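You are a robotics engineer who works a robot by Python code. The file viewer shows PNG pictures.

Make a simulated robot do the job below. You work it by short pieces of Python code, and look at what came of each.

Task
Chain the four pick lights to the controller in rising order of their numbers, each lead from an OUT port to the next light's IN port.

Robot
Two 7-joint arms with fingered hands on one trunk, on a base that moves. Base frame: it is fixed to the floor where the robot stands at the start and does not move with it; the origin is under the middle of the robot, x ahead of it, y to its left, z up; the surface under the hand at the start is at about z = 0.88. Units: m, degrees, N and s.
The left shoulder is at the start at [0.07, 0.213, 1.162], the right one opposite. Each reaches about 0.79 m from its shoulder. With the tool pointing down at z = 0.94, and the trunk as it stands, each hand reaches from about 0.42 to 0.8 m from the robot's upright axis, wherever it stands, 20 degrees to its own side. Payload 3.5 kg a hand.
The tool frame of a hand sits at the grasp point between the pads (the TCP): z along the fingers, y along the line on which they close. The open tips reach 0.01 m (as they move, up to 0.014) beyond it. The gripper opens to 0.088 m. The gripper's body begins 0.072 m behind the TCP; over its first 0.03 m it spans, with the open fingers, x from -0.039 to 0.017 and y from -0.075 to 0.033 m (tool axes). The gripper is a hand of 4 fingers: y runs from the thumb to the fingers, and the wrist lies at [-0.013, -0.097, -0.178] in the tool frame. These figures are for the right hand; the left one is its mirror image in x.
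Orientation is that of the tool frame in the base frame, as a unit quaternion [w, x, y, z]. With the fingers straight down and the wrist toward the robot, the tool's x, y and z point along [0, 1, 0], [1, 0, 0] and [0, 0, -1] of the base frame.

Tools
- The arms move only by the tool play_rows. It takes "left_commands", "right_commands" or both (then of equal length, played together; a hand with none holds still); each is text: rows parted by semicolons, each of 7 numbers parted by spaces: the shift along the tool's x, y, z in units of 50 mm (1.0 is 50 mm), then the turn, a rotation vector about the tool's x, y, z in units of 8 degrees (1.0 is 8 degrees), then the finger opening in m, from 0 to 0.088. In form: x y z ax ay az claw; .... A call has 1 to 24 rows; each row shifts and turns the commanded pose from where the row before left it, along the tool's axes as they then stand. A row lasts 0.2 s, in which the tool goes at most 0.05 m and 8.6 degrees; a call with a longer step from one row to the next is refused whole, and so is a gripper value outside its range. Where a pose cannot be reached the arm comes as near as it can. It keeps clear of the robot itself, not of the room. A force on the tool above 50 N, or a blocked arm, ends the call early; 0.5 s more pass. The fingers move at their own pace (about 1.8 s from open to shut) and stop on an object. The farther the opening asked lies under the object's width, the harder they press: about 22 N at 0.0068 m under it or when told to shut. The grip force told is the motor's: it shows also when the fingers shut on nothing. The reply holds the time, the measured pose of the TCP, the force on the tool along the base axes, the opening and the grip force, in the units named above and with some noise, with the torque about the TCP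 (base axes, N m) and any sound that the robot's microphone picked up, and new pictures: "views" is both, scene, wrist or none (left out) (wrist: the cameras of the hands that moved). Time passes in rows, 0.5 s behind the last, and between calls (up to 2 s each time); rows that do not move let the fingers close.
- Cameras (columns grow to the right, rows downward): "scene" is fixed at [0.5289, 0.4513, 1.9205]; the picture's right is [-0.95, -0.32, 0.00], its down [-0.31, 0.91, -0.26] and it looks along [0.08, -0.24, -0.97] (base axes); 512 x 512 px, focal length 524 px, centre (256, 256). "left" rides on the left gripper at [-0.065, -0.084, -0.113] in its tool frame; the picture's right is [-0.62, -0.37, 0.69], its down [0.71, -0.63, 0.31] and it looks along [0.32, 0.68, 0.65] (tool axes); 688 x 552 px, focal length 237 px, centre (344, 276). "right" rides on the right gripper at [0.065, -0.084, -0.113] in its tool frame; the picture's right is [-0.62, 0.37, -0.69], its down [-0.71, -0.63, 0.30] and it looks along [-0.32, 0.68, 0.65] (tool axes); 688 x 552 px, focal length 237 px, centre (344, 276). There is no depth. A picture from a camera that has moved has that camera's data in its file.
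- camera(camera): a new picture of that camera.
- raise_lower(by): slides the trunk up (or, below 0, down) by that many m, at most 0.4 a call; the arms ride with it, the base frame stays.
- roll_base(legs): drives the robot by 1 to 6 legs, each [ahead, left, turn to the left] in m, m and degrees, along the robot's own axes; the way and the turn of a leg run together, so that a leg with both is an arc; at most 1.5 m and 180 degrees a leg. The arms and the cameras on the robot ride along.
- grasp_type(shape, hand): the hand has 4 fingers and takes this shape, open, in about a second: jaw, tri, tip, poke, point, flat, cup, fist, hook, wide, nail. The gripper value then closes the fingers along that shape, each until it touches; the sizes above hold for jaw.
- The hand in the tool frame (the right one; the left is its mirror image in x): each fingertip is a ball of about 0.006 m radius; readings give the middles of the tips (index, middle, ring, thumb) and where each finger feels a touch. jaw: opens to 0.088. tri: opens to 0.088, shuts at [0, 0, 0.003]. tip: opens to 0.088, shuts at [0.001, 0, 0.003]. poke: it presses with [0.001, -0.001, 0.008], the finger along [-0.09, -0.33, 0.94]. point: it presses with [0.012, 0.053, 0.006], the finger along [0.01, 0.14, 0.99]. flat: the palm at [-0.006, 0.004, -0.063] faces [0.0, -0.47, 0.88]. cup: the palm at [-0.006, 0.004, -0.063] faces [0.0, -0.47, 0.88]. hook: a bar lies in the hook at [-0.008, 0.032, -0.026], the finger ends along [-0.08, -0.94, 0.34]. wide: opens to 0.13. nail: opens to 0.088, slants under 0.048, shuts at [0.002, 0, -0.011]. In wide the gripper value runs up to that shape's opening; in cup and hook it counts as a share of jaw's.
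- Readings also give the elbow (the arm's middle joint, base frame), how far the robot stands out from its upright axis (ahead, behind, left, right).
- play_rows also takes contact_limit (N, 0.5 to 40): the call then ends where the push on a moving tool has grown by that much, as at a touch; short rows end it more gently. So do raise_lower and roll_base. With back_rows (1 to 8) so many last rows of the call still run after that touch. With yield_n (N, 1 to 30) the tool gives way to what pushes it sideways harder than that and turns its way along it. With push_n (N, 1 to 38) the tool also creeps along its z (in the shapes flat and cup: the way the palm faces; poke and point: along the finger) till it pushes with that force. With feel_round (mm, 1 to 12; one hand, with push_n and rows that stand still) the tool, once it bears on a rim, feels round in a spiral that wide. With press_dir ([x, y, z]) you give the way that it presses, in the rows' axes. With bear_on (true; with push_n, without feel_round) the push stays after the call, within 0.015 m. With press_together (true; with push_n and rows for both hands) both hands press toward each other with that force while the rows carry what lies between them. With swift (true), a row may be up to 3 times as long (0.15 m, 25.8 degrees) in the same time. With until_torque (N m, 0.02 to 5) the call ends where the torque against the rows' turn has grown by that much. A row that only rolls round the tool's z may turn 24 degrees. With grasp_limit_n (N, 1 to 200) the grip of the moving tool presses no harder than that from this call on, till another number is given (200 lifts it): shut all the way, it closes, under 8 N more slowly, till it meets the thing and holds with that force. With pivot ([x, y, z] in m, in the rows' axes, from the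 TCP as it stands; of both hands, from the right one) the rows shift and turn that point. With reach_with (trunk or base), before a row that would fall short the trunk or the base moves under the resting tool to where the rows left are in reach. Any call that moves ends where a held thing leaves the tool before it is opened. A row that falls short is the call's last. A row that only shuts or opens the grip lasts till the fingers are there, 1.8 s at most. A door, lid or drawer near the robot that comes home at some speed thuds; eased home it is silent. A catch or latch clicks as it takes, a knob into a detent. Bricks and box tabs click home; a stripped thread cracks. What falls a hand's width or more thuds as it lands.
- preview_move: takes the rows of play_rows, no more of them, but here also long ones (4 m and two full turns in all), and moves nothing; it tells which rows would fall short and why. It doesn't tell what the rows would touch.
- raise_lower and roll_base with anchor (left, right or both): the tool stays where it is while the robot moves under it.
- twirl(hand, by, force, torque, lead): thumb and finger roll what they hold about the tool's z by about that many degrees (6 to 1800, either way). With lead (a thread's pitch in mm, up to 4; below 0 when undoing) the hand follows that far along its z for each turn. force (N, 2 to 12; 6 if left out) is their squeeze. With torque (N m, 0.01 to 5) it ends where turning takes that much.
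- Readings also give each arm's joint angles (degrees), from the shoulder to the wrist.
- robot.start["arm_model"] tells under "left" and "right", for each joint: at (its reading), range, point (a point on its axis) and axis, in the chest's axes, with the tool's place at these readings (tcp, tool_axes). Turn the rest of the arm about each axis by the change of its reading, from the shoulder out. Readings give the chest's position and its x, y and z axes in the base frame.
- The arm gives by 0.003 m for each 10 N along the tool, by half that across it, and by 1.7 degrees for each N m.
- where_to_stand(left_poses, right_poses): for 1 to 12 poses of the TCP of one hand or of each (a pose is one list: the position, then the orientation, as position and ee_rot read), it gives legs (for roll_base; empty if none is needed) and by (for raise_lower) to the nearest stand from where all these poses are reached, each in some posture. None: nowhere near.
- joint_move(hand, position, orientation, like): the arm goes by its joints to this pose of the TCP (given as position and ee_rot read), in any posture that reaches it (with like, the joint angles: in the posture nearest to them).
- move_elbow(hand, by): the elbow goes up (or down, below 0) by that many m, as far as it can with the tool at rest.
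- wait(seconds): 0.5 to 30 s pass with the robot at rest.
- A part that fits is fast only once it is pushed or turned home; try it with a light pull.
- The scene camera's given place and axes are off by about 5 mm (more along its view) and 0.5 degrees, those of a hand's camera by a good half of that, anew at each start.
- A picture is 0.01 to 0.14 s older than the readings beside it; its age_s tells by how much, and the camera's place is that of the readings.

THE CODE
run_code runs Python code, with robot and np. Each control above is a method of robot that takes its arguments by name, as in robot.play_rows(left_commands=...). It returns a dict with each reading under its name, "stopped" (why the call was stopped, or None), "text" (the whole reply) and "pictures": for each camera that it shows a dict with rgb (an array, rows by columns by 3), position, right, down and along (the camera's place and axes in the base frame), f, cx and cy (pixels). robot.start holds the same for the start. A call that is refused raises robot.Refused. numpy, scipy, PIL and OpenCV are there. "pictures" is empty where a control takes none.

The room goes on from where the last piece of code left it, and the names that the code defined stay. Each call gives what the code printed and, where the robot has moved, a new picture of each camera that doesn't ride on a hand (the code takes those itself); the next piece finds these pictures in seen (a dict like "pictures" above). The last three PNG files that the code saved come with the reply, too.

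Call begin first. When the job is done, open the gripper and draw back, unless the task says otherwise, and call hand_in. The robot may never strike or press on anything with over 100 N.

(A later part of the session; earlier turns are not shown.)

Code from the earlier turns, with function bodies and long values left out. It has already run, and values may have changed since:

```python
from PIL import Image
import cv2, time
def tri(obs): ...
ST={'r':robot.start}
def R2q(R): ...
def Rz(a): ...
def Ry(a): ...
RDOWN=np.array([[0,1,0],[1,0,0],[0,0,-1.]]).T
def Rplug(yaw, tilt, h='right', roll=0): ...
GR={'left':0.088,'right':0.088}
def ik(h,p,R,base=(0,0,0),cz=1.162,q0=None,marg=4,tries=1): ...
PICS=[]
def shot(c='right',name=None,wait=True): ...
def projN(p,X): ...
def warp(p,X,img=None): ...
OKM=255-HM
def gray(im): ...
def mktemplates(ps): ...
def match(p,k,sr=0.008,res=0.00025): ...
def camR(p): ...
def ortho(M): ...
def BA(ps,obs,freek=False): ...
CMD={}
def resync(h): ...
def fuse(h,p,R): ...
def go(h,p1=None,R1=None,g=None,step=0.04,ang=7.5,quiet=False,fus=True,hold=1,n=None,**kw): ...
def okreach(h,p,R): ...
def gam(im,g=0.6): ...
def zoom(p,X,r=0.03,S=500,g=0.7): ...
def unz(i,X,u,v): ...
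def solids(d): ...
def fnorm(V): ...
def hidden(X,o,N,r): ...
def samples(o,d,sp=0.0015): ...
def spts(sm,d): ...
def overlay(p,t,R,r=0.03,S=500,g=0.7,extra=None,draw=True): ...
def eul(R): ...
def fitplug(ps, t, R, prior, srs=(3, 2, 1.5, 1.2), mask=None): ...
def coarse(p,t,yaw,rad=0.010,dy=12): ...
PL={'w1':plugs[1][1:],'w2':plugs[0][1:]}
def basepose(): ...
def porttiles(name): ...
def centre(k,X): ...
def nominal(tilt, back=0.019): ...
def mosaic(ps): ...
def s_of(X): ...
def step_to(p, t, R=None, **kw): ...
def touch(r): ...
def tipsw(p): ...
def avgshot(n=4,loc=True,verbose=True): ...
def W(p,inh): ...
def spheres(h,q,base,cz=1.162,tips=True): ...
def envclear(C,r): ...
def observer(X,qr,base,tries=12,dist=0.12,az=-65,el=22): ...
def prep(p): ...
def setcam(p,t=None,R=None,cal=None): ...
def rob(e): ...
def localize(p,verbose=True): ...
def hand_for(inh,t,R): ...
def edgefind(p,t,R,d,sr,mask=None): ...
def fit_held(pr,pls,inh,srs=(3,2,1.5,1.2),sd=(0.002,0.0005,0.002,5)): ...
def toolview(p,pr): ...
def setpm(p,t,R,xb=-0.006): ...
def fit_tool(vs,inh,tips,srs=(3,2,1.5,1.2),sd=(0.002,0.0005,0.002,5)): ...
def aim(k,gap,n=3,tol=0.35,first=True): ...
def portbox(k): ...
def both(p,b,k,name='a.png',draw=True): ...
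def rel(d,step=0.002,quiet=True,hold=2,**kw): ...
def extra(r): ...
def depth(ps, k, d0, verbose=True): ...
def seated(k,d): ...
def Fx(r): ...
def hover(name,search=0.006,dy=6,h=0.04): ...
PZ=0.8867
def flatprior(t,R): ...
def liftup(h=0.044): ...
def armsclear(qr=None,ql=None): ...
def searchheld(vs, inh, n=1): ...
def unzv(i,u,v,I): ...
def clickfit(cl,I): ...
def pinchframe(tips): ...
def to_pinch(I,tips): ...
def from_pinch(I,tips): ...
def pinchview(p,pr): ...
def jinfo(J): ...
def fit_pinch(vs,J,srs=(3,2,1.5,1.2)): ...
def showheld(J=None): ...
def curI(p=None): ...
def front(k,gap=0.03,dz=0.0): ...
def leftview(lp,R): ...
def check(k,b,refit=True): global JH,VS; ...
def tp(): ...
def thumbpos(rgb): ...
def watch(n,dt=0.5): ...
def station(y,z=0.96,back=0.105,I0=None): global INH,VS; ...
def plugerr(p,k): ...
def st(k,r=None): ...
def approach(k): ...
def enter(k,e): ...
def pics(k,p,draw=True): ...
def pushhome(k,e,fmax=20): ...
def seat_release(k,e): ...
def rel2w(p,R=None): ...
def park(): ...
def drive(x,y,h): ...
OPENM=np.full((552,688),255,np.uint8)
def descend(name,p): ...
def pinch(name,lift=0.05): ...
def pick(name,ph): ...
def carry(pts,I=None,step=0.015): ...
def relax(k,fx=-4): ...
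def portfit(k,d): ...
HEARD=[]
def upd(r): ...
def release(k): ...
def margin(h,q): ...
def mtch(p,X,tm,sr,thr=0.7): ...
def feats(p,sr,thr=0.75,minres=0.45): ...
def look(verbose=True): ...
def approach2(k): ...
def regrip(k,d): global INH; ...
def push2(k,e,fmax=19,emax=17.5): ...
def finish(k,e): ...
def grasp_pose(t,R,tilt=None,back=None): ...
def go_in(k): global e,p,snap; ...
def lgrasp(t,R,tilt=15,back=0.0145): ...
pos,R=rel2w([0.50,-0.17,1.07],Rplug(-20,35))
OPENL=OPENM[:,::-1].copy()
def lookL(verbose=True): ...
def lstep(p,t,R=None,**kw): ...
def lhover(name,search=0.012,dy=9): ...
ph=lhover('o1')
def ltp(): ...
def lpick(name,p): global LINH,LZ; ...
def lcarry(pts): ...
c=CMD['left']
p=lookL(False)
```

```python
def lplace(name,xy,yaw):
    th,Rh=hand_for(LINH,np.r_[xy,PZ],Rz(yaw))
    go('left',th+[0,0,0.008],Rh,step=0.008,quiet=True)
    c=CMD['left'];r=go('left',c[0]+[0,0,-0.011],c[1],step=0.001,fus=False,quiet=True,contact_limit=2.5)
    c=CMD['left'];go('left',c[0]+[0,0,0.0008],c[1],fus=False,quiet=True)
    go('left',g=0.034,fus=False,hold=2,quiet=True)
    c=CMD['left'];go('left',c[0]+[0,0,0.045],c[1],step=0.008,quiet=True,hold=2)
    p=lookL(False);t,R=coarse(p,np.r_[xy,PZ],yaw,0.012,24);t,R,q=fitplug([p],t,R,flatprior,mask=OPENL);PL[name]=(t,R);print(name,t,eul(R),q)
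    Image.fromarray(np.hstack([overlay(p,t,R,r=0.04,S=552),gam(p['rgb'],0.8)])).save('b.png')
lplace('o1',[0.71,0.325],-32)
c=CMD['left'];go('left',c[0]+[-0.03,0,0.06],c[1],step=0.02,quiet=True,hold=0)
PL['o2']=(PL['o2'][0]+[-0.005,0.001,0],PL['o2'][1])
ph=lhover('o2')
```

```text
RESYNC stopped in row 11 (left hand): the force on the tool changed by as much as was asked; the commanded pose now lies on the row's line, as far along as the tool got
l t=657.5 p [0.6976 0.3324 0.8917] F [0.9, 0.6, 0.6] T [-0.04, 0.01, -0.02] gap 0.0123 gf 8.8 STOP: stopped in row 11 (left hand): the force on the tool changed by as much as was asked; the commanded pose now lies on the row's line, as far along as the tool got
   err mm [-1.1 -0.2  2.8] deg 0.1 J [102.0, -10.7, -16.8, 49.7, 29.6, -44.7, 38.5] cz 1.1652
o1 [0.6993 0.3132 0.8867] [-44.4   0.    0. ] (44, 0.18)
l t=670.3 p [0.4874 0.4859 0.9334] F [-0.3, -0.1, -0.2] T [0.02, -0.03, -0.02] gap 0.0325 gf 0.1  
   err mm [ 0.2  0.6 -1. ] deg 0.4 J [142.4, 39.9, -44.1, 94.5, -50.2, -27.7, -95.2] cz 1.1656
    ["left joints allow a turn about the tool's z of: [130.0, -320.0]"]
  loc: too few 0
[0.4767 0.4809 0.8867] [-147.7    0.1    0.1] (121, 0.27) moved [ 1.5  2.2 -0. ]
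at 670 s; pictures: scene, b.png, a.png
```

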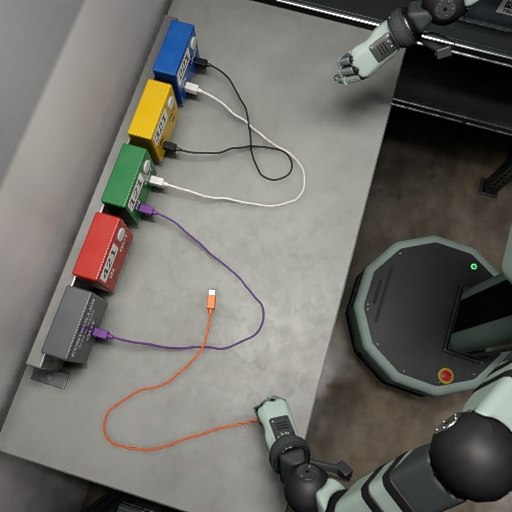

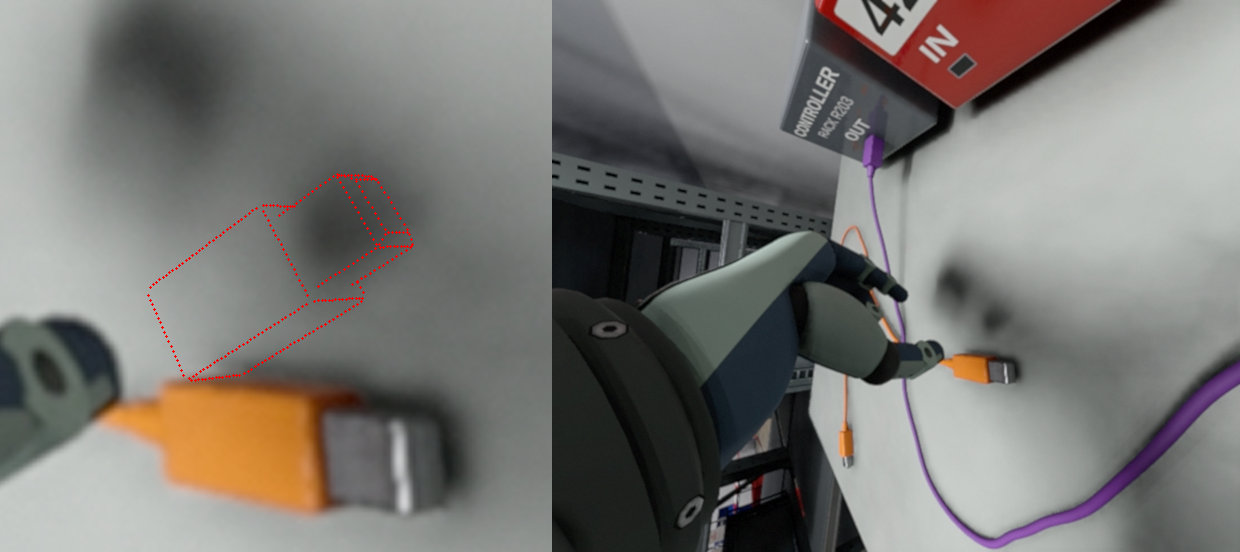

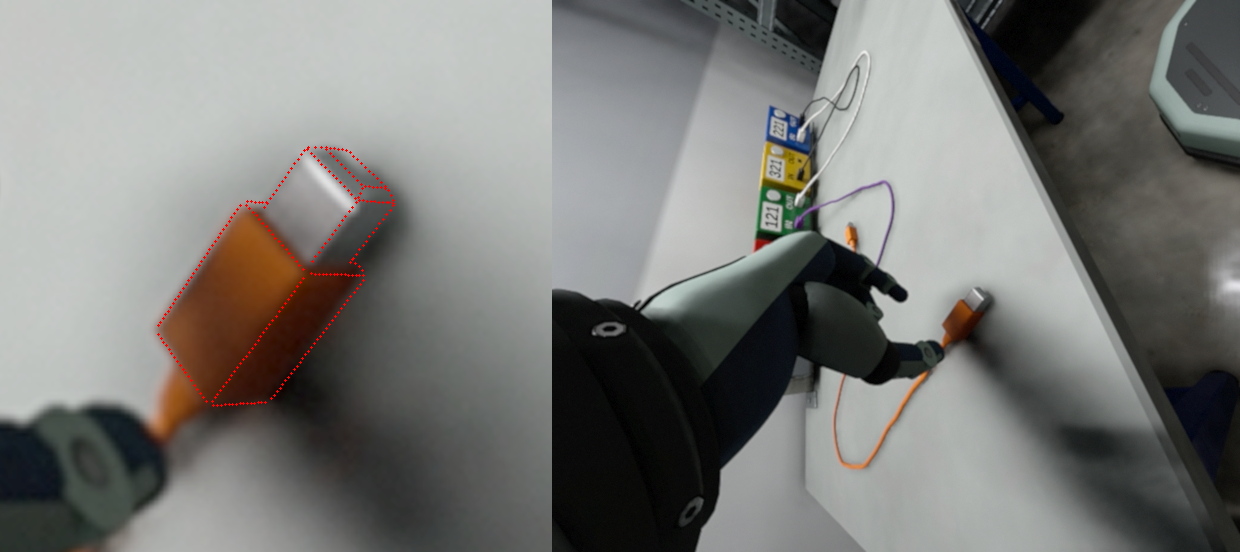

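```python
lpick('o2',ph)
if ST['r']['left_grasp_force']>6 and ST['r']['left_finger_gap']>0.009:
    c=CMD['left'];go('left',c[0]+[0,0,0.015],step=0.004,fus=False,quiet=True)
    lcarry([([0.475,0.46,0.94],-140),([0.49,0.34,0.945],-105),([0.525,0.22,0.935],-80),([0.545,0.18,0.92],-72)])
```

```text
[0.4754 0.4806 0.8867] [-147.3    0.3    0.1] (111, 0.25) [-1.3 -0.3  0. ]
  RESYNC stopped in row 10 (left hand): the force on the tool changed by as much as was asked; the commanded pose now lies on the row's line, as far along as the tool got
l t=675.6 p [0.4893 0.4874 0.892 ] F [-0.2, 0.7, 0.9] T [0.0, -0.02, 0.0] gap 0.033 gf 0.1 STOP: stopped in row 10 (left hand): the force on the tool changed by as much as was asked; the commanded pose now lies on the row's line, as far along as the tool got
   err mm [1.9 0.5 2.6] deg 0.1 J [135.5, 42.9, -39.7, 93.5, -48.0, -22.0, -96.1] cz 1.1656
[ 1.6 -1.2  0.9] ([[0.6, 22.9, 4.5], [-0.5, -24.3, 2.7]], 0.033, 0.1, [[-0.0024, 0.0249, 0.0103], None, None, None])
[ 1.7 -0.9  0.9] ([[0.6, 22.9, 4.5], [-0.5, -24.3, 2.7]], 0.033, 0.1, None)
([[-0.7, 10.7, 3.5], [0.3, -12.1, 2.3]], 0.0126, 8.7, [[-0.0001, 0.0077, 0.003], None, None, [0.0003, -0.0085, 0.0028]])
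[0.4861 0.4701 0.9401] [0.1, -0.4, 0.0] (0.0126, 9.0) [145.9, 34.7, -45.7, 104.5, -46.1, -17.7, -90.1] []
[0.4951 0.3536 0.9494] [-0.8, 0.0, 0.3] (0.0126, 9.1) [147.8, 8.7, -28.2, 132.4, -23.0, 21.6, -46.7] []
[0.526  0.2344 0.9359] [0.1, 0.2, -0.2] (0.0126, 9.7) [143.6, -11.1, 9.2, 126.9, 23.2, 13.2, 20.0] []
[0.5418 0.1948 0.924 ] [-0.2, -0.5, 0.8] (0.0126, 9.1) [137.8, -12.6, 19.3, 117.8, 36.7, 3.7, 30.3] []
at 689 s; pictures: scene, a.png
```

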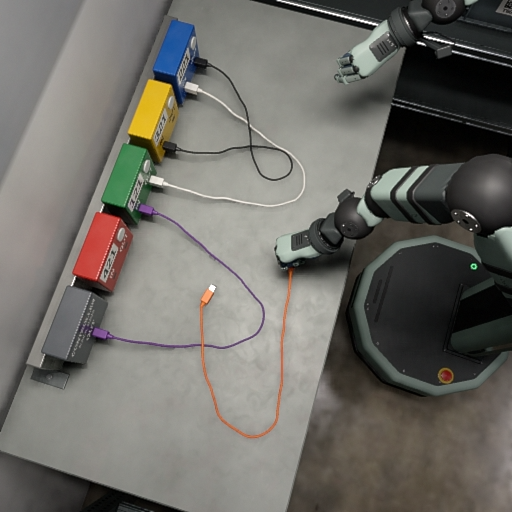

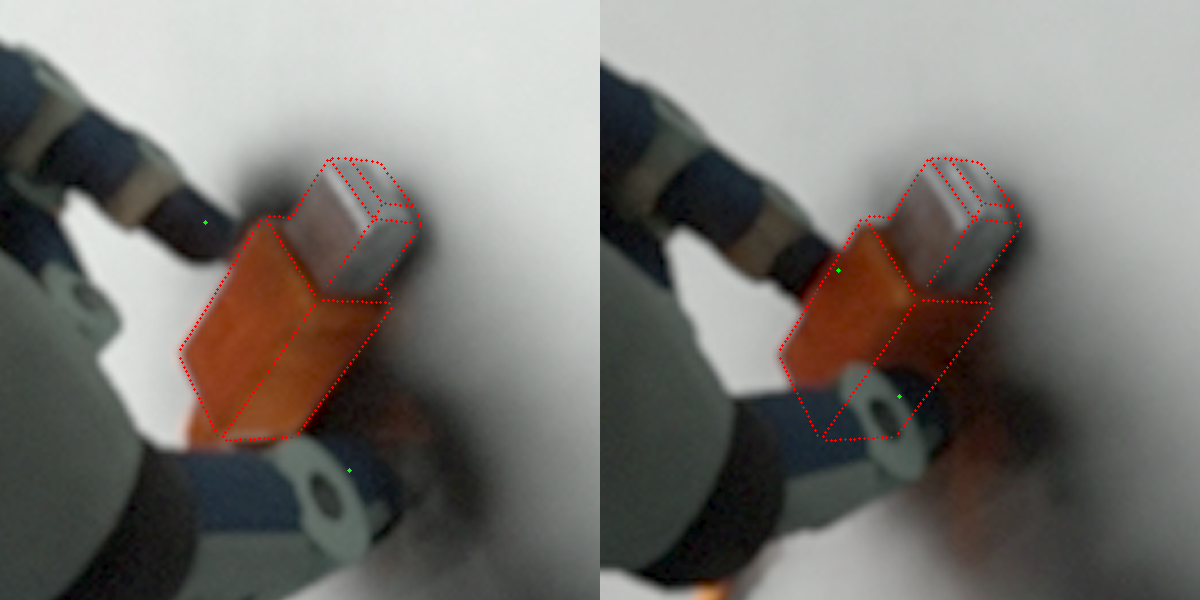

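```python
lplace('o2',[0.545,0.18],-72)
c=CMD['left'];go('left',c[0]+[0,0.02,0.07],c[1],step=0.02,quiet=True,hold=0)
pos,R=rel2w([0.42,0.33,1.09],Rz(-20)@Ry(-5)@RDOWN)
if okreach('left',pos,R): go('left',pos,R,quiet=True,step=0.03)
r=upd(robot.grasp_type(shape='fist',hand='left'));GR['left']=0.088
for b in ((0.08,0.25,0),(0.08,0.3,10),(0.1,0.25,20),(0.05,0.3,0),(0.12,0.2,25),(0.08,0.22,15)):
    tg,Rg=grasp_pose(*PL['o2']);o=[ik('right',tg+[0,0,h],Rg,b,q0=[125,-5,25,115,50,25,0]) for h in (0,0.1)];print(b,o,[margin('right',x[1]) for x in o])
```

```text
RESYNC stopped in row 13 (left hand): the force on the tool changed by as much as was asked; the commanded pose now lies on the row's line, as far along as the tool got
l t=693.2 p [0.5419 0.1949 0.8904] F [1.1, 1.1, 2.8] T [0.01, 0.0, -0.05] gap 0.0103 gf 9.0 STOP: stopped in row 13 (left hand): the force on the tool changed by as much as was asked; the commanded pose now lies on the row's line, as far along as the tool got
   err mm [-0.5  0.2  3.2] deg 0.4 J [130.5, -11.6, 20.0, 115.3, 40.5, 8.1, 31.1] cz 1.1669
o2 [0.5449 0.18   0.8867] [-77.2  -0.    0.1] (114, 0.25)
(0.08, 0.25, 0) [(np.float64(5.7), array([114., -19.,  50., 103.,  80.,  17.,   5.])), (np.float64(0.0), array([136., -19.,  53., 110.,  72.,   1.,   2.]))] [np.float64(4.0), np.float64(4.0)]
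(0.08, 0.3, 10) [(np.float64(0.0), array([123., -17.,  33., 123.,  68.,  16.,  23.])), (np.float64(0.0), array([144., -11.,  39., 129.,  62.,   5.,  13.]))] [np.float64(6.0), np.float64(12.0)]
(0.1, 0.25, 20) [(np.float64(0.0), array([124., -19.,  34., 127.,  69.,   9.,  35.])), (np.float64(0.0), array([146., -13.,  41., 134.,  64.,  -3.,  25.]))] [np.float64(4.0), np.float64(10.0)]
(0.05, 0.3, 0) [(np.float64(0.0), array([117., -15.,  41., 106.,  71.,  19.,   2.])), (np.float64(0.0), array([139., -15.,  42., 113.,  61.,   5.,  -1.]))] [np.float64(8.0), np.float64(8.0)]
(0.12, 0.2, 25) [(np.float64(0.0), array([121., -19.,  40., 125.,  76.,   2.,  39.])), (np.float64(0.0), array([146., -15.,  45., 132.,  67., -11.,  30.]))] [np.float64(4.0), np.float64(8.0)]
(0.08, 0.22, 15) [(np.float64(0.0), array([120., -19.,  39., 113.,  74.,   7.,  22.])), (np.float64(0.0), array([142., -16.,  44., 120.,  67.,  -5.,  15.]))] [np.float64(4.0), np.float64(7.0)]
at 703 s; pictures: scene, b.png
```

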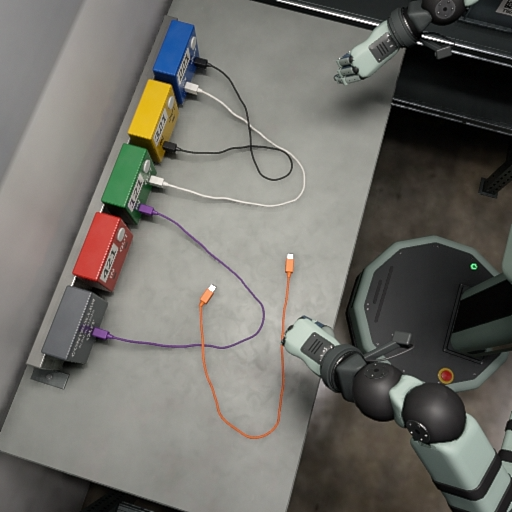

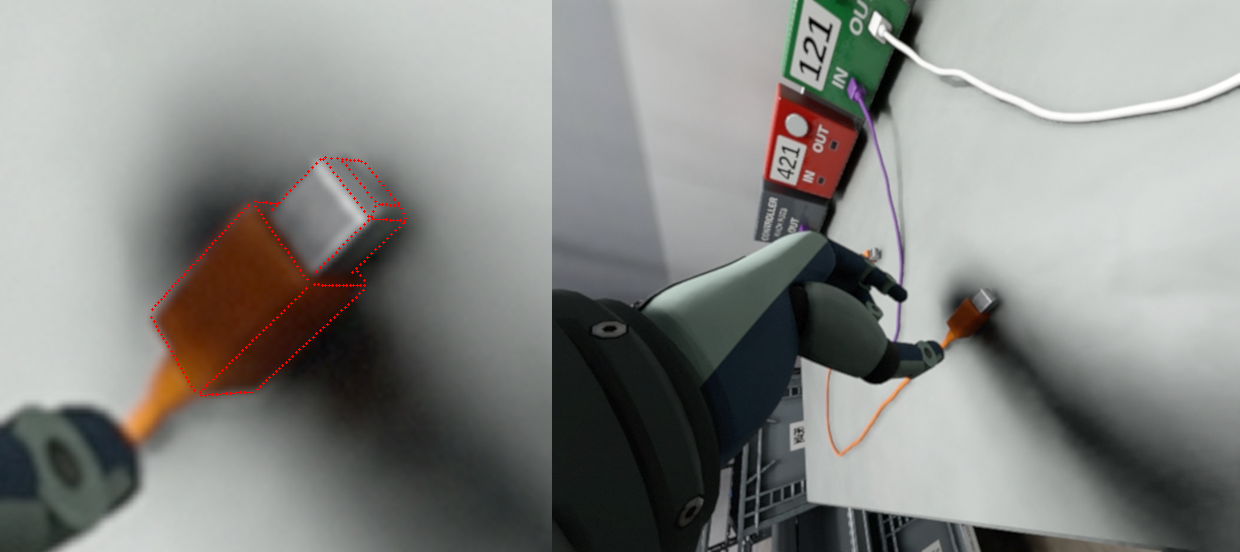

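```python
pos,R=rel2w([0.38,0.30,1.09],Rz(-20)@Ry(-3)@RDOWN)
if okreach('left',pos,R): go('left',pos,R,quiet=True,step=0.03)
print(ST['r']['stands out'])
drive(0.055,0.31,4)
BACK=0.0205
tg,Rg=grasp_pose(*PL['o2'])
if okreach('right',tg+[0,0,0.10],Rg):
    go('right',tg+[0,0,0.10],Rg,step=0.025,ang=6)
    ph=hover('o2',0.008,9)
```

```text
[0.526, 0.265, 0.573, 0.398]
None [0.0536, 0.3065, 4.3] [0.525, 0.265, 0.572, 0.399] [0.2571, -0.0134, 1.4126] ['the left forearm leant on something, up to 5 N']
r t=718.3 p [0.5398 0.2025 0.9888] F [0.6, 0.0, -0.7] T [0.0, 0.03, 0.0] gap 0.0352 gf 0.1  
   err mm [-0.5  0.8 -0.1] deg 0.1 J [142.6, -13.0, 38.8, 120.5, 59.2, 5.2, 4.3] cz 1.1633
    ["right joints allow a turn about the tool's z of: [0.0, -140.0]"]
  loc r n 52 d [-1.08  0.28 -0.24 -1.18  0.03  1.8 ] med px 0.07 sd [0.23 0.34 0.36]
[0.5461 0.1784 0.8866] [-74.7   0.2   0.1] (127, 0.22) moved [ 1.2 -1.6 -0.1]
at 720 s; pictures: scene, a.png
```

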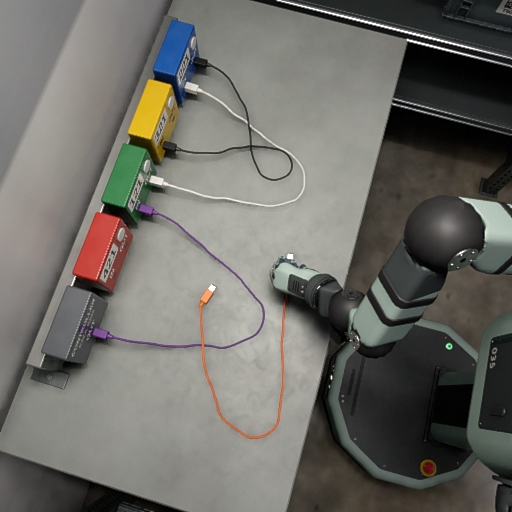

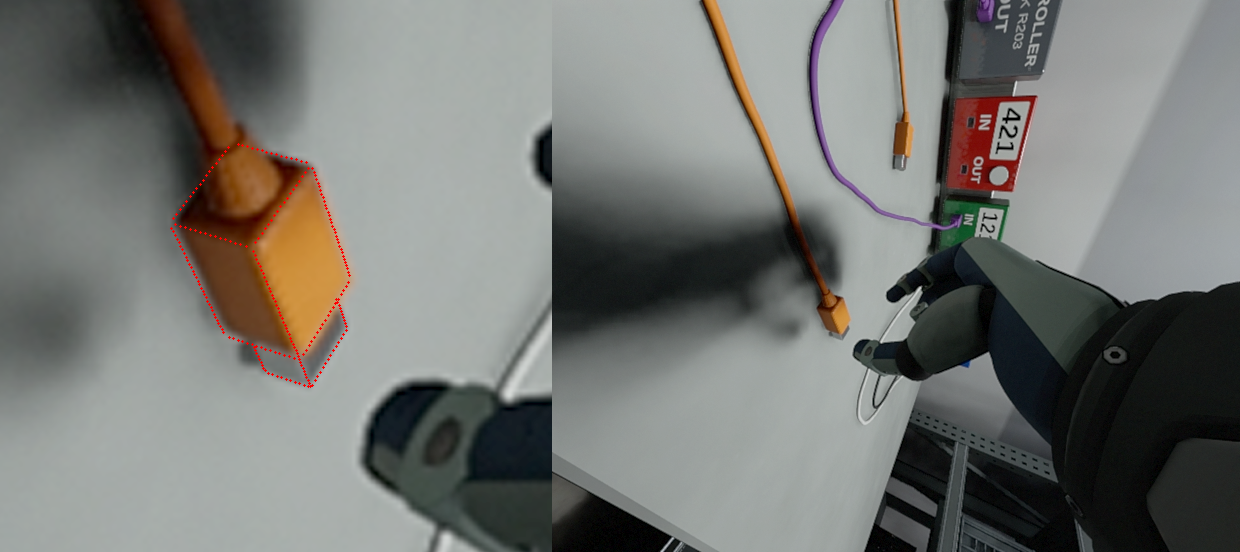

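```python
print(ST['r']['left_elbow'],ST['r']['left_joint angles'],ST['r']['left_position'],extra(ST['r']))
r=upd(robot.roll_base(legs=[[0,-0.11,0]],contact_limit=10));print(r['stopped'],basepose(),r['stands out'],r['left_elbow'],extra(r))
resync('left');resync('right')
C,r_,_,_=spheres('left',ST['r']['left_joint angles'],basepose(),tips=False);print(np.c_[C,r_])
```

```text
[0.1188, 0.8177, 1.2073] [164.1, 84.9, 57.5, 135.3, 80.3, -12.4, -54.3] [0.4119, 0.635, 1.0886] []
None [0.0674, 0.1926, 4.0] [0.514, 0.265, 0.575, 0.274] [0.1255, 0.7043, 1.2065] []
[[0.4338 0.5237 1.1223 0.032 ]
 [0.4025 0.5325 1.1304 0.032 ]
 [0.4103 0.5304 1.1659 0.04  ]
 [0.371  0.5456 1.1986 0.045 ]
 [0.34   0.5554 1.2419 0.045 ]
 [0.3224 0.5604 1.2639 0.05  ]
 [0.3173 0.4807 1.1998 0.028 ]
 [0.3166 0.5069 1.2314 0.025 ]
 [0.2685 0.5622 1.3118 0.06  ]
 [0.2409 0.5902 1.2907 0.06  ]
 [0.2132 0.6183 1.2697 0.06  ]
 [0.1855 0.6464 1.2486 0.06  ]
 [0.1579 0.6745 1.2275 0.06  ]
 [0.1302 0.7025 1.2065 0.06  ]
 [0.1221 0.4093 1.1624 0.065 ]
 [0.1241 0.4826 1.1734 0.065 ]
 [0.1262 0.5559 1.1844 0.065 ]
 [0.1282 0.6292 1.1954 0.065 ]
 [0.1302 0.7025 1.2065 0.065 ]]
at 722 s; pictures: scene
```

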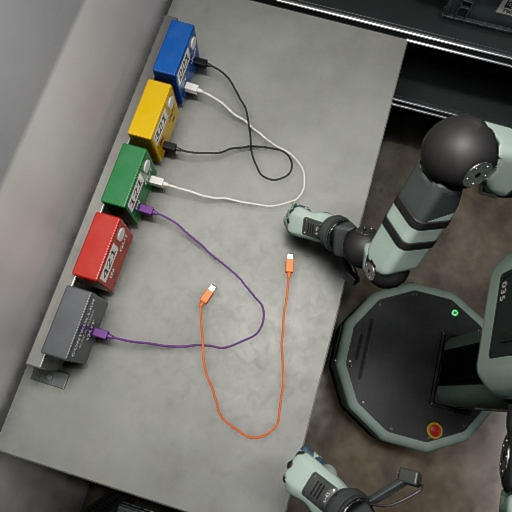

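```python
c=CMD['right'];go('right',c[0]+[0,0,0.09],c[1],step=0.02,quiet=True)
r=upd(robot.move_elbow(hand='left',by=0.22));print(r['left_elbow'],r['left_joint angles'],r['stands out'],extra(r))
q0=np.array(r['left_joint angles']);pos,R=rel2w([0.37,0.31,1.10],Rz(-20)@RDOWN);e,q1=ik('left',pos,R,basepose(),q0=[161,-14,-68,137,-68,-21,-44]);print(e,q1)
for f_ in np.linspace(0,1,6):
    q=q0+(q1-q0)*f_;C,r_,a_,_=spheres('left',q,basepose(),tips=False);print(np.round(a_,3),envclear(C,r_).min(0),armsclear(ql=q))
```

```text
[0.1253, 0.7061, 1.2082] [164.1, 84.9, 57.5, 135.3, 80.3, -12.4, -54.3] [0.513, 0.265, 0.574, 0.27] ['left hand out of reach, approached as far as the arm can: row 1']
0.0 [159. -13. -65. 133. -68. -19. -39.]
[0.422 0.519 1.092] [0.3924 0.2104 0.5041 0.0525 0.8644] 0.21
[0.432 0.444 1.035] [0.3689 0.1514 0.4884 0.0802 0.8644] 0.162
[0.412 0.425 0.981] [0.3801 0.0936 0.5008 0.1314 0.8644] 0.166
[0.398 0.455 0.965] [0.389  0.0755 0.5125 0.201  0.8644] 0.195
[0.402 0.503 1.004] [0.3901 0.1175 0.5155 0.183  0.8644] 0.205
[0.414 0.525 1.101] [0.4    0.2184 0.51   0.1912 0.8317] 0.172
at 725 s; pictures: scene
```

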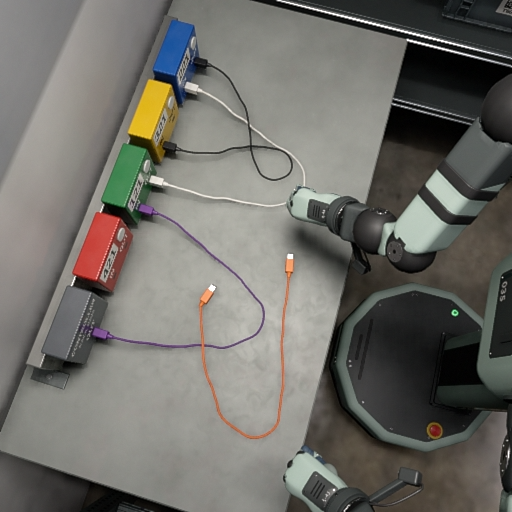

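```python
try:
    r=upd(robot.joint_move(hand='left',position=[float(x) for x in pos],orientation=R2q(R),like=[float(x) for x in q1]));print(r['left_elbow'],r['left_joint angles'],r['stands out'],extra(r))
except robot.Refused as ex: print('refused',ex)
resync('left')
```

```text
[0.2336, 0.3755, 1.4334] [160.4, -13.9, -63.4, 133.4, -66.2, -18.5, -38.9] [0.513, 0.265, 0.407, 0.271] []
at 730 s; pictures: scene
```

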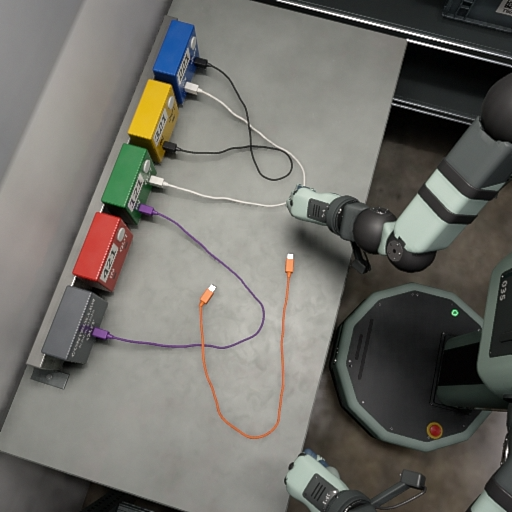

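```python
Xr=np.array([0.13,0.86,1.21]);cands=[]
for q in PICS:
    if q.get('hand') and (Xr-q['position'])@q['along']>0.1:
        u,v=projN(q,Xr)
        if 10<u<678 and 10<v<542 and (q.get('ok',OKM))[int(v),int(u)]>128: cands.append((q['id'],round(u),round(v)))
print(cands)
th=[0.60,0.22,1.06];Rv=Rplug(45,40)
if okreach('right',th,Rv):
    e,q=ik('right',th,Rv,basepose());print(armsclear(qr=q))
    go('right',th,Rv,step=0.025,ang=6,hold=2);pk=shot();prep(pk);setcam(pk);print(projN(pk,Xr))
    def rackview(q):
        Xg,Zg_=np.meshgrid(np.arange(-0.3,0.9,0.002),np.arange(1.7,0.8,-0.002));im=gam(warp(q,np.stack([Xg,0*Xg+0.845,Zg_],-1)),0.5).copy();cv2.circle(im,(215,245),30,(255,0,0));return im
    Image.fromarray(np.hstack([rackview(pk)]+[rackview(PICS[c[0]]) for c in cands[:1]])).save('a.png');Image.fromarray(gam(pk['rgb'],0.5)).save('b.png')
```

```text
[(83, 526, 62), (113, 551, 47), (143, 514, 76), (173, 494, 110), (211, 492, 110), (251, 502, 92)]
0.282
r t=735.7 p [0.6017 0.2175 1.0606] F [0.5, 0.7, -0.3] T [0.0, -0.02, -0.02] gap 0.0352 gf 0.0  
   err mm [ 1.7 -2.5  0.6] deg 0.1 J [127.0, 26.9, 42.5, 91.3, -5.3, -42.3, -133.1] cz 1.1631
    ["right joints allow a turn about the tool's z of: [120.0, -80.0]"]
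[479.9013 162.2768]
at 736 s; pictures: scene, a.png, b.png
```

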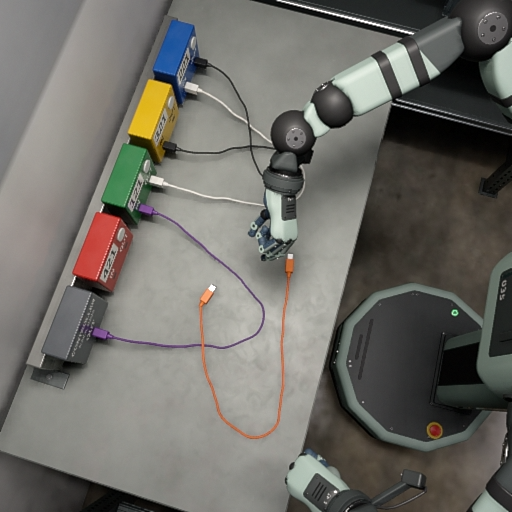

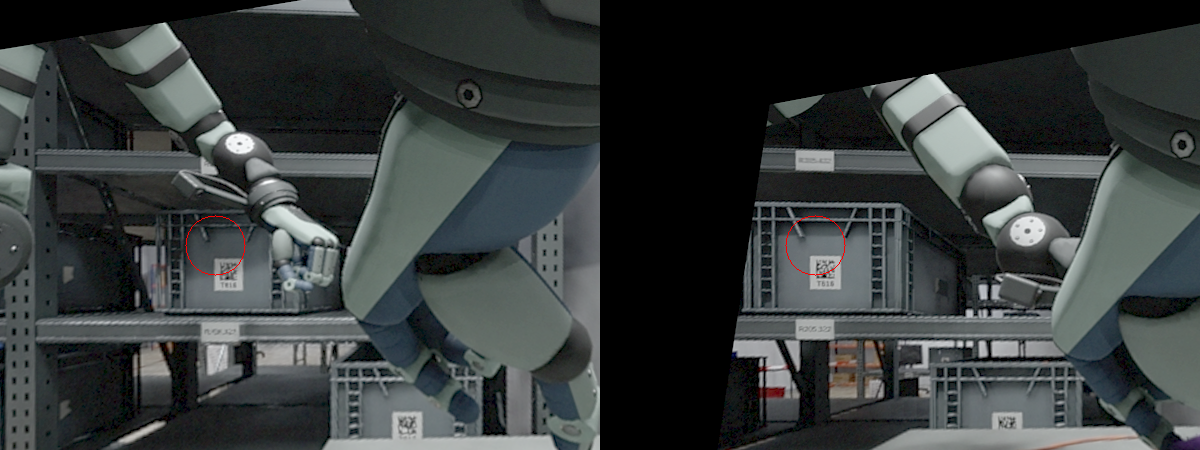

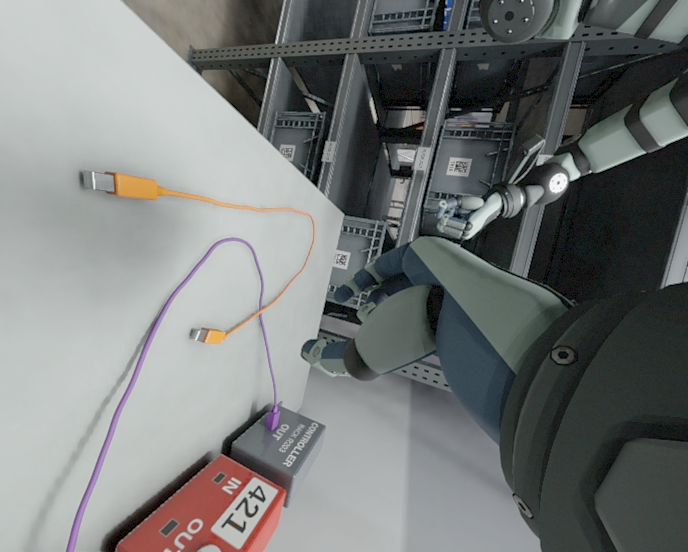

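```python
AFT=[pk]
for th,Rv in (([0.47,0.10,1.10],Rplug(35,40)),([0.62,0.36,1.0],Rplug(50,35))):
    e,q=ik('right',th,Rv,basepose());print(e,armsclear(qr=q))
    if armsclear(qr=q)>0.05 and okreach('right',th,Rv):
        go('right',th,Rv,step=0.025,ang=6,hold=2,quiet=True);q=shot();prep(q);setcam(q);AFT.append(q)
def rv(q,y=0.845,res=0.001):
    Xg,Zg_=np.meshgrid(np.arange(-0.08,0.37,res),np.arange(1.42,1.0,-res));return gam(warp(q,np.stack([Xg,0*Xg+y,Zg_],-1)),0.5).copy()
BEF=[PICS[c[0]] for c in cands]
print([np.round(q['position'],2) for q in BEF+AFT])
T=[rv(q) for q in BEF+AFT]
while len(T)%3: T.append(0*T[0])
Image.fromarray(np.vstack([np.hstack(T[i:i+3]) for i in range(0,len(T),3)])).save('a.png')
```

```text
0.0 0.291
0.0 0.2
[array([0.7 , 0.12, 1.02]), array([0.69, 0.05, 1.02]), array([ 0.7 , -0.03,  1.01]), array([ 0.71, -0.22,  1.01]), array([ 0.71, -0.23,  1.02]), array([ 0.7 , -0.11,  1.02]), array([0.57, 0.07, 1.11]), array([ 0.42, -0.04,  1.15]), array([0.61, 0.21, 1.05])]
at 742 s; pictures: scene, a.png
```

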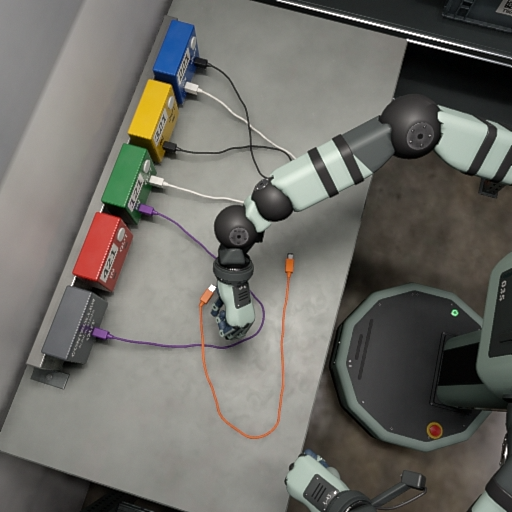

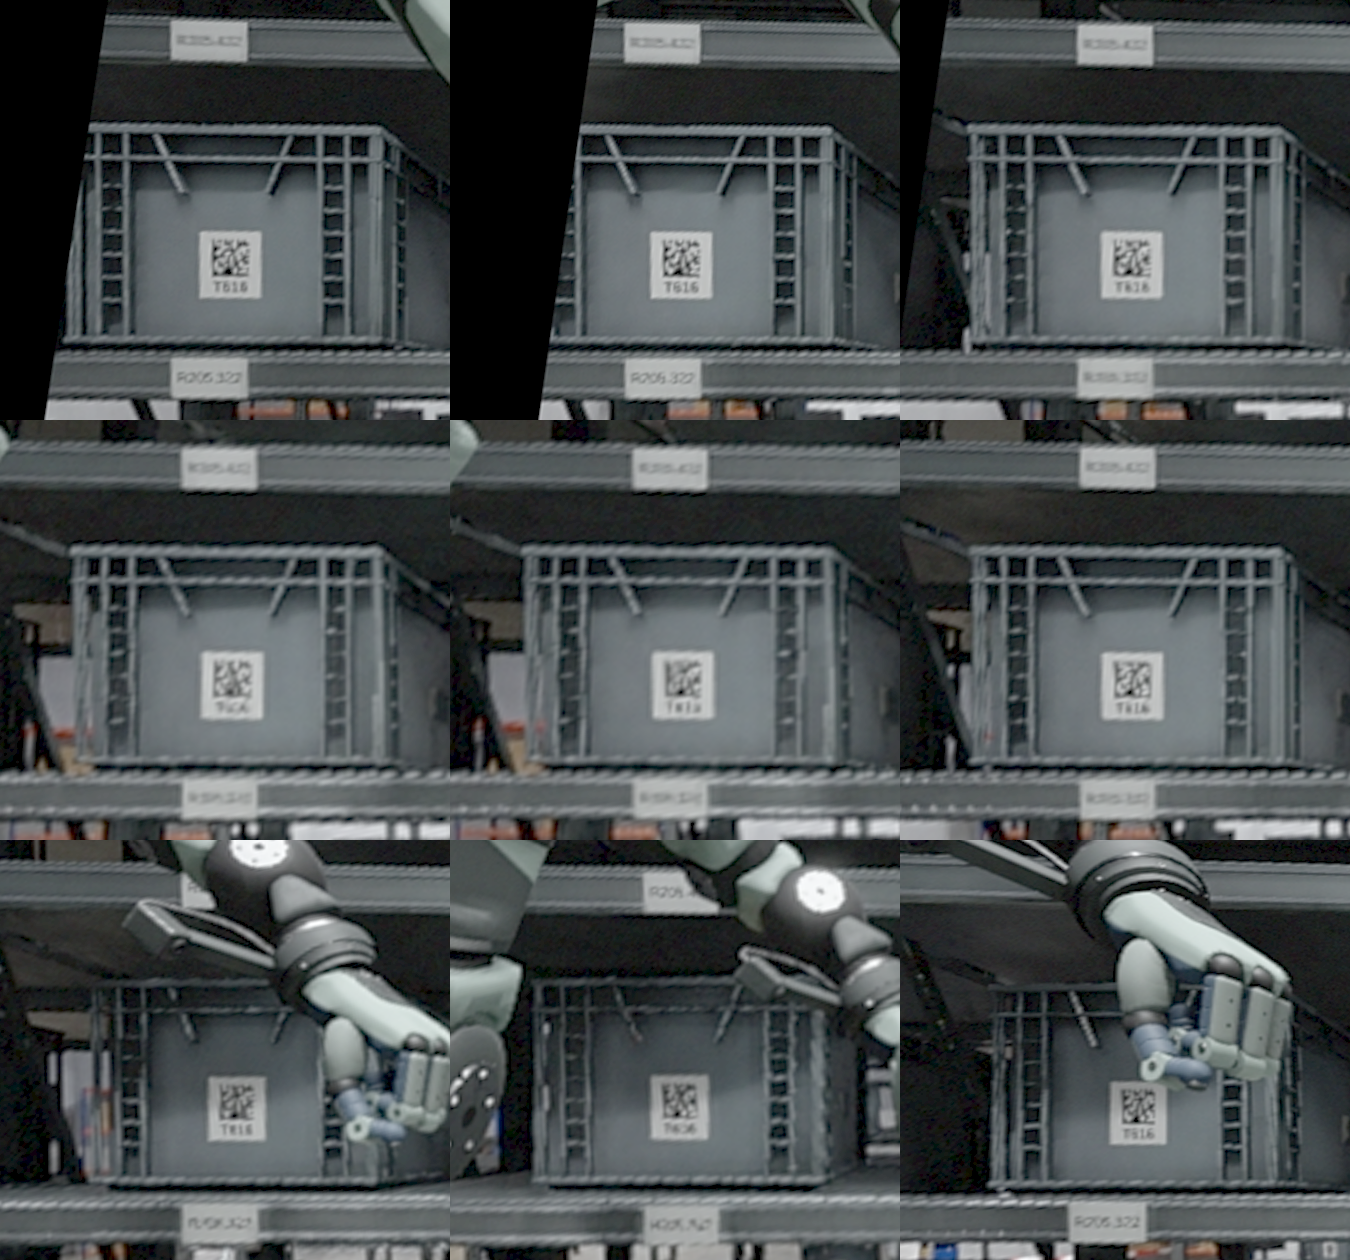

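```python
def rpatch(q,X,hw,hh,res=0.001):
    U,V=np.meshgrid(np.arange(-hw,hw+1)*res,np.arange(-hh,hh+1)*res);return gray(gam(warp(q,X+U[...,None]*np.array([1.,0,0])+V[...,None]*np.array([0,0,-1.])),0.5))
def rtrack(qs,X0,tm,sr=28,thr=0.5):
    hh,hw=(tm.shape[0]-1)//2,(tm.shape[1]-1)//2;X=X0.copy()
    for it in range(3):
        ob=[]
        for q in qs:
            c=cv2.matchTemplate(rpatch(q,X,hw+sr,hh+sr),tm,cv2.TM_CCOEFF_NORMED);j,i=np.unravel_index(c.argmax(),c.shape)
            if c.max()<thr or i in(0,c.shape[1]-1) or j in(0,c.shape[0]-1): continue
            di=0.5*(c[j,i-1]-c[j,i+1])/(c[j,i-1]-2*c[j,i]+c[j,i+1]);dj=0.5*(c[j-1,i]-c[j+1,i])/(c[j-1,i]-2*c[j,i]+c[j+1,i])
            ob.append((q,*projN(q,X+np.array([i+di-sr,0,-(j+dj-sr)])*1e-3)))
        if len(ob)<2: return None
        X,e=tri(ob);sr=10
    return X,np.abs(e).max(),len(ob)
XL=np.array([-0.08+0.231,0.845,1.42-0.265]);tmL=rpatch(BEF[1],XL,38,42)
b0=rtrack(BEF,XL,tmL);a0=rtrack(AFT[:2],XL+[-0.02,0.04,0],tmL);print('label before',b0,'after',a0)
# apparent size as a cross-check
for q in AFT:
    o=q['position'];best=[]
    for y in np.arange(0.84,0.93,0.005):
        c=cv2.matchTemplate(rpatch(q,o+(a0[0]-o)*(y-o[1])/(a0[0][1]-o[1]),58,62),tmL,cv2.TM_CCOEFF_NORMED);best.append((round(float(c.max()),3),round(y,3)))
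    print(max(best))
Image.fromarray(np.hstack([cv2.resize(x,None,fx=1.5,fy=1.5) for x in (rv(BEF[2],0.83),rv(AFT[1],a0[0][1]-0.015))])).save('a.png')
```

```text
label before (array([0.158 , 0.8348, 1.1533]), np.float64(0.2), 6) after (array([0.1406, 0.8748, 1.1529]), np.float64(0.0), 2)
(0.826, np.float64(0.9))
(0.806, np.float64(0.9))
(0.803, np.float64(0.905))
at 742 s; pictures: a.png
```

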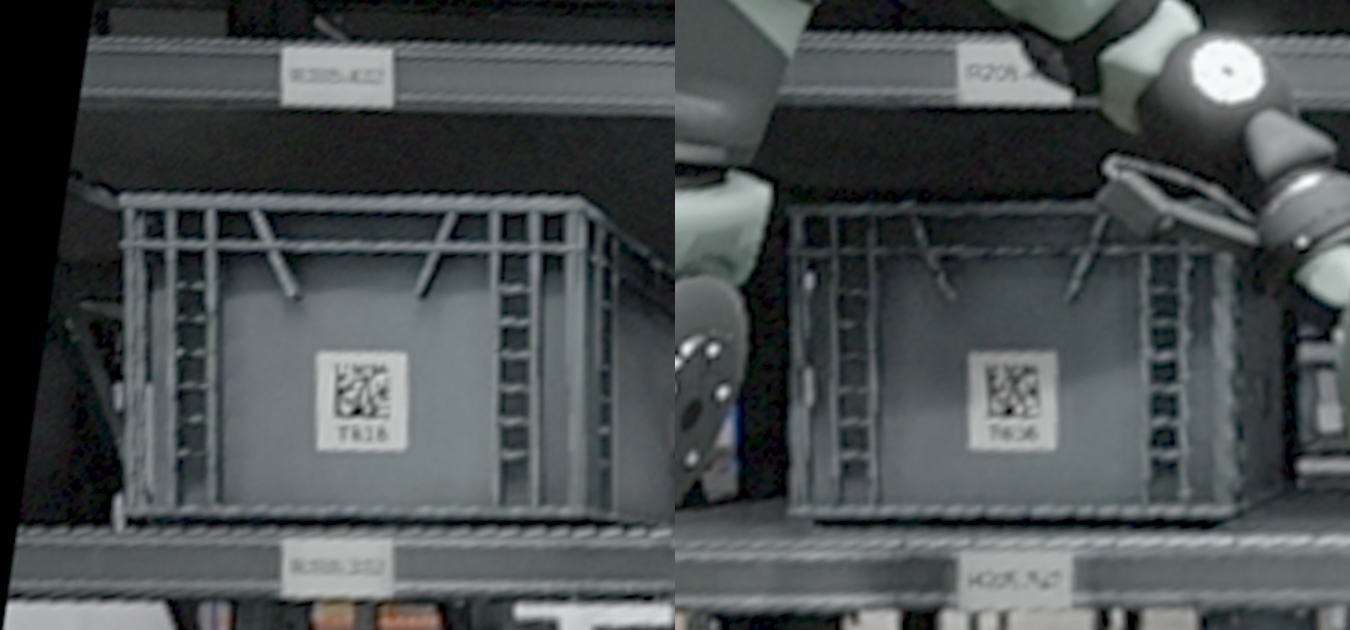

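```python
_drive=drive
def drive(x,y,h):
    b=(x,y,h)
    for hnd in ('left','right'):
        C,r_,_,_=spheres(hnd,ST['r'][hnd+'_joint angles'],b)
        if (C[:,1]+r_).max()>0.76 or (C[:,1]-r_).min()<-0.47: raise RuntimeError('too near a rack: %s %.3f %.3f'%(hnd,(C[:,1]+r_).max(),(C[:,1]-r_).min()))
    _drive(x,y,h)
pos,R=rel2w([0.50,-0.14,1.04],Rplug(-20,35))
if okreach('right',pos,R): go('right',pos,R,step=0.025,ang=6,quiet=True)
print(ST['r']['stands out'])
drive(0.055,0.305,4)
tg,Rg=grasp_pose(*PL['o2'])
if okreach('right',tg+[0,0,0.10],Rg):
    go('right',tg+[0,0,0.10],Rg,step=0.025,ang=6)
    ph=hover('o2',0.006,6)
```

```text
[0.525, 0.265, 0.406, 0.477]
None [0.0511, 0.3061, 3.9] [0.525, 0.265, 0.406, 0.477] [0.2944, -0.0805, 1.3353] []
r t=751.8 p [0.5391 0.1999 0.9899] F [0.6, 0.3, 0.2] T [-0.01, 0.0, 0.0] gap 0.0352 gf 0.1  
   err mm [-1.4 -0.   1. ] deg 0.1 J [137.8, -5.7, 44.2, 120.6, 67.2, 10.4, -0.6] cz 1.1616
    ["right joints allow a turn about the tool's z of: [20.0, -140.0]"]
  loc r n 54 d [-1.02 -0.28 -0.39  0.56  0.45  1.35] med px 0.06 sd [0.26 0.34 0.36]
[0.5463 0.1779 0.8866] [-75.3   0.1   0.2] (128, 0.25) moved [ 0.2 -0.5 -0. ]
at 753 s; pictures: scene, a.png
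```

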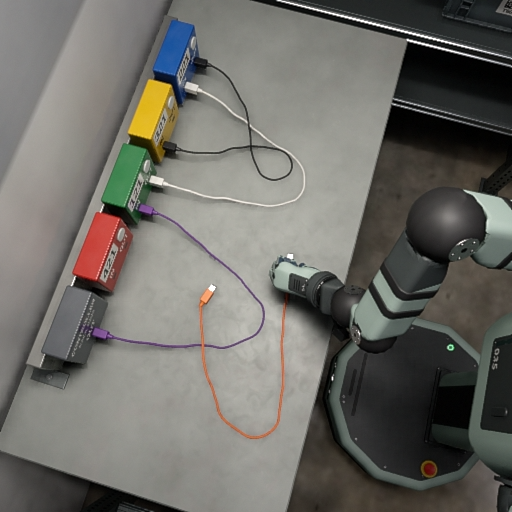

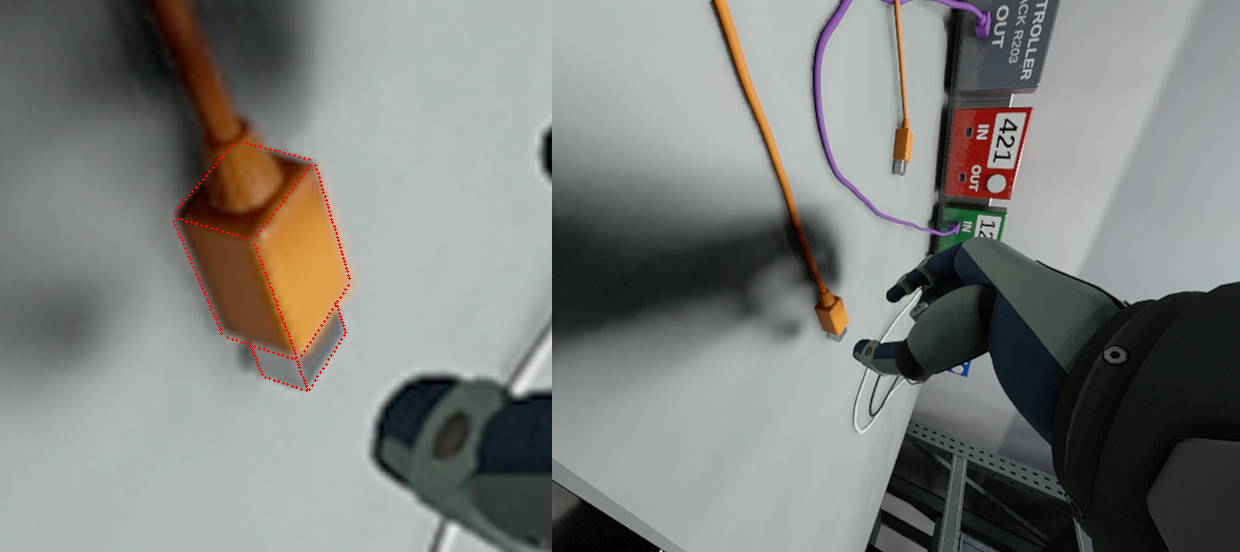

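```python
def upd(r):
    if 'right_position' in r: ST['r']=r
    for l in r['text'].split('\n'):
        if 'heard' in l: HEARD.append((r.get('clock'),l));print('   >>',l,r.get('clock'))
        elif 'leant' in l or 'bump' in l or 'struck' in l: print('   !!',l,r.get('clock'))
    return r
p6=pick('o2',ph)
if p6 is not None:
    carry([([0.56,0.15,0.975],-55),([0.61,0.13,0.99],-20)]);print(ST['r']['stands out'])
```

```text
[0.5467 0.1777 0.8866] [-75.7  -0.1   0.1] (221, 0.29) [ 0.3 -1.9 16. ] n 52
[ 0.5 -0.7  4.5] 52
[0.9 0.3 1.3] None
r t=760.6 p [0.5436 0.2002 0.8903] F [-0.5, 0.0, 0.3] T [-0.01, -0.05, 0.02] gap 0.0117 gf 3.0  
   err mm [ 2.3  0.9 -1. ] deg 0.3 J [121.4, -13.8, 35.3, 113.8, 66.2, 19.9, 7.6] cz 1.1609
    ['right_touch: [[0.0011, 0.0076, 0.0059], -, -, [-0.0008, -0.009, 0.0018]]', "right joints allow a turn about the tool's z of: [20.0, -140.0]"]
([[1.7, 11.4, 4.4], [0.5, -14.1, 1.7]], 0.0117, 3.0)
BAD GRIP
at 761 s; pictures: scene, a.png
```

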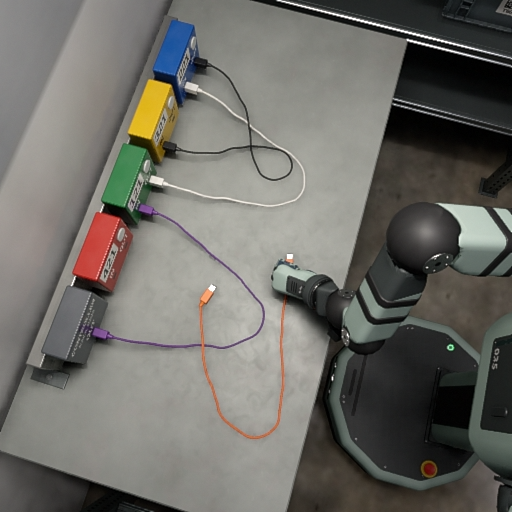

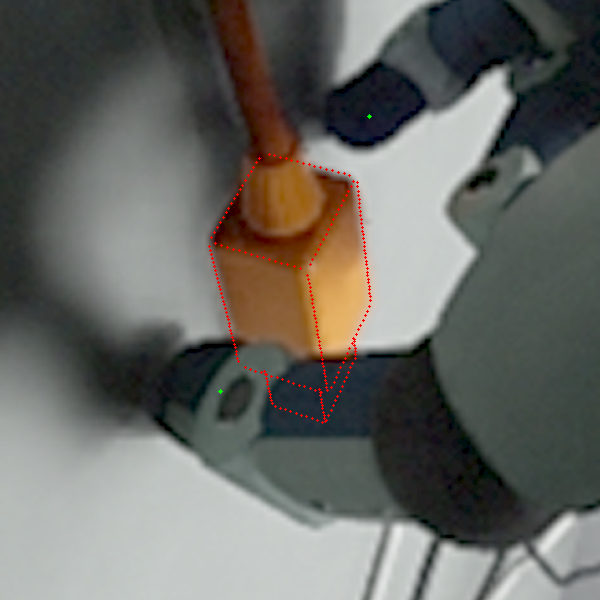

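```python
def retry(name):
    go('right',g=0.028,fus=False,hold=2,quiet=True)
    c=CMD['right'];r=go('right',c[0]+[0,0,0.001],c[1],fus=False,hold=2,quiet=True)
    p=look(False);tg,Rg=grasp_pose(*PL[name]);print(np.round((p['t']-tg)*1e3,1))
    Image.fromarray(overlay(p,*PL[name],r=0.04,S=600,g=0.5,extra=tipsw(p))).save('a.png')
    return pinch(name)
p6=retry('o2')
if p6 is not None:
    carry([([0.56,0.15,0.975],-55),([0.61,0.13,0.99],-20)]);print(ST['r']['stands out'])
```

```text
[-0.2  0.   2.6]
r t=766.2 p [0.5424 0.1981 0.8907] F [-0.9, -0.8, 0.0] T [0.03, 0.02, -0.02] gap 0.0085 gf 8.3  
   err mm [ 1.1 -1.2 -1.6] deg 0.3 J [121.5, -13.7, 35.4, 114.0, 66.2, 19.8, 7.7] cz 1.1609
    ['right_touch: [[-0.0002, 0.0074, 0.0031], -, -, [-0.0002, -0.009, 0.0034]]', "right joints allow a turn about the tool's z of: [20.0, -140.0]"]
([[0.0, 11.4, 4.5], [-0.1, -12.6, 3.3]], 0.0085, 8.3)
BAD GRIP
at 766 s; pictures: scene, a.png
```

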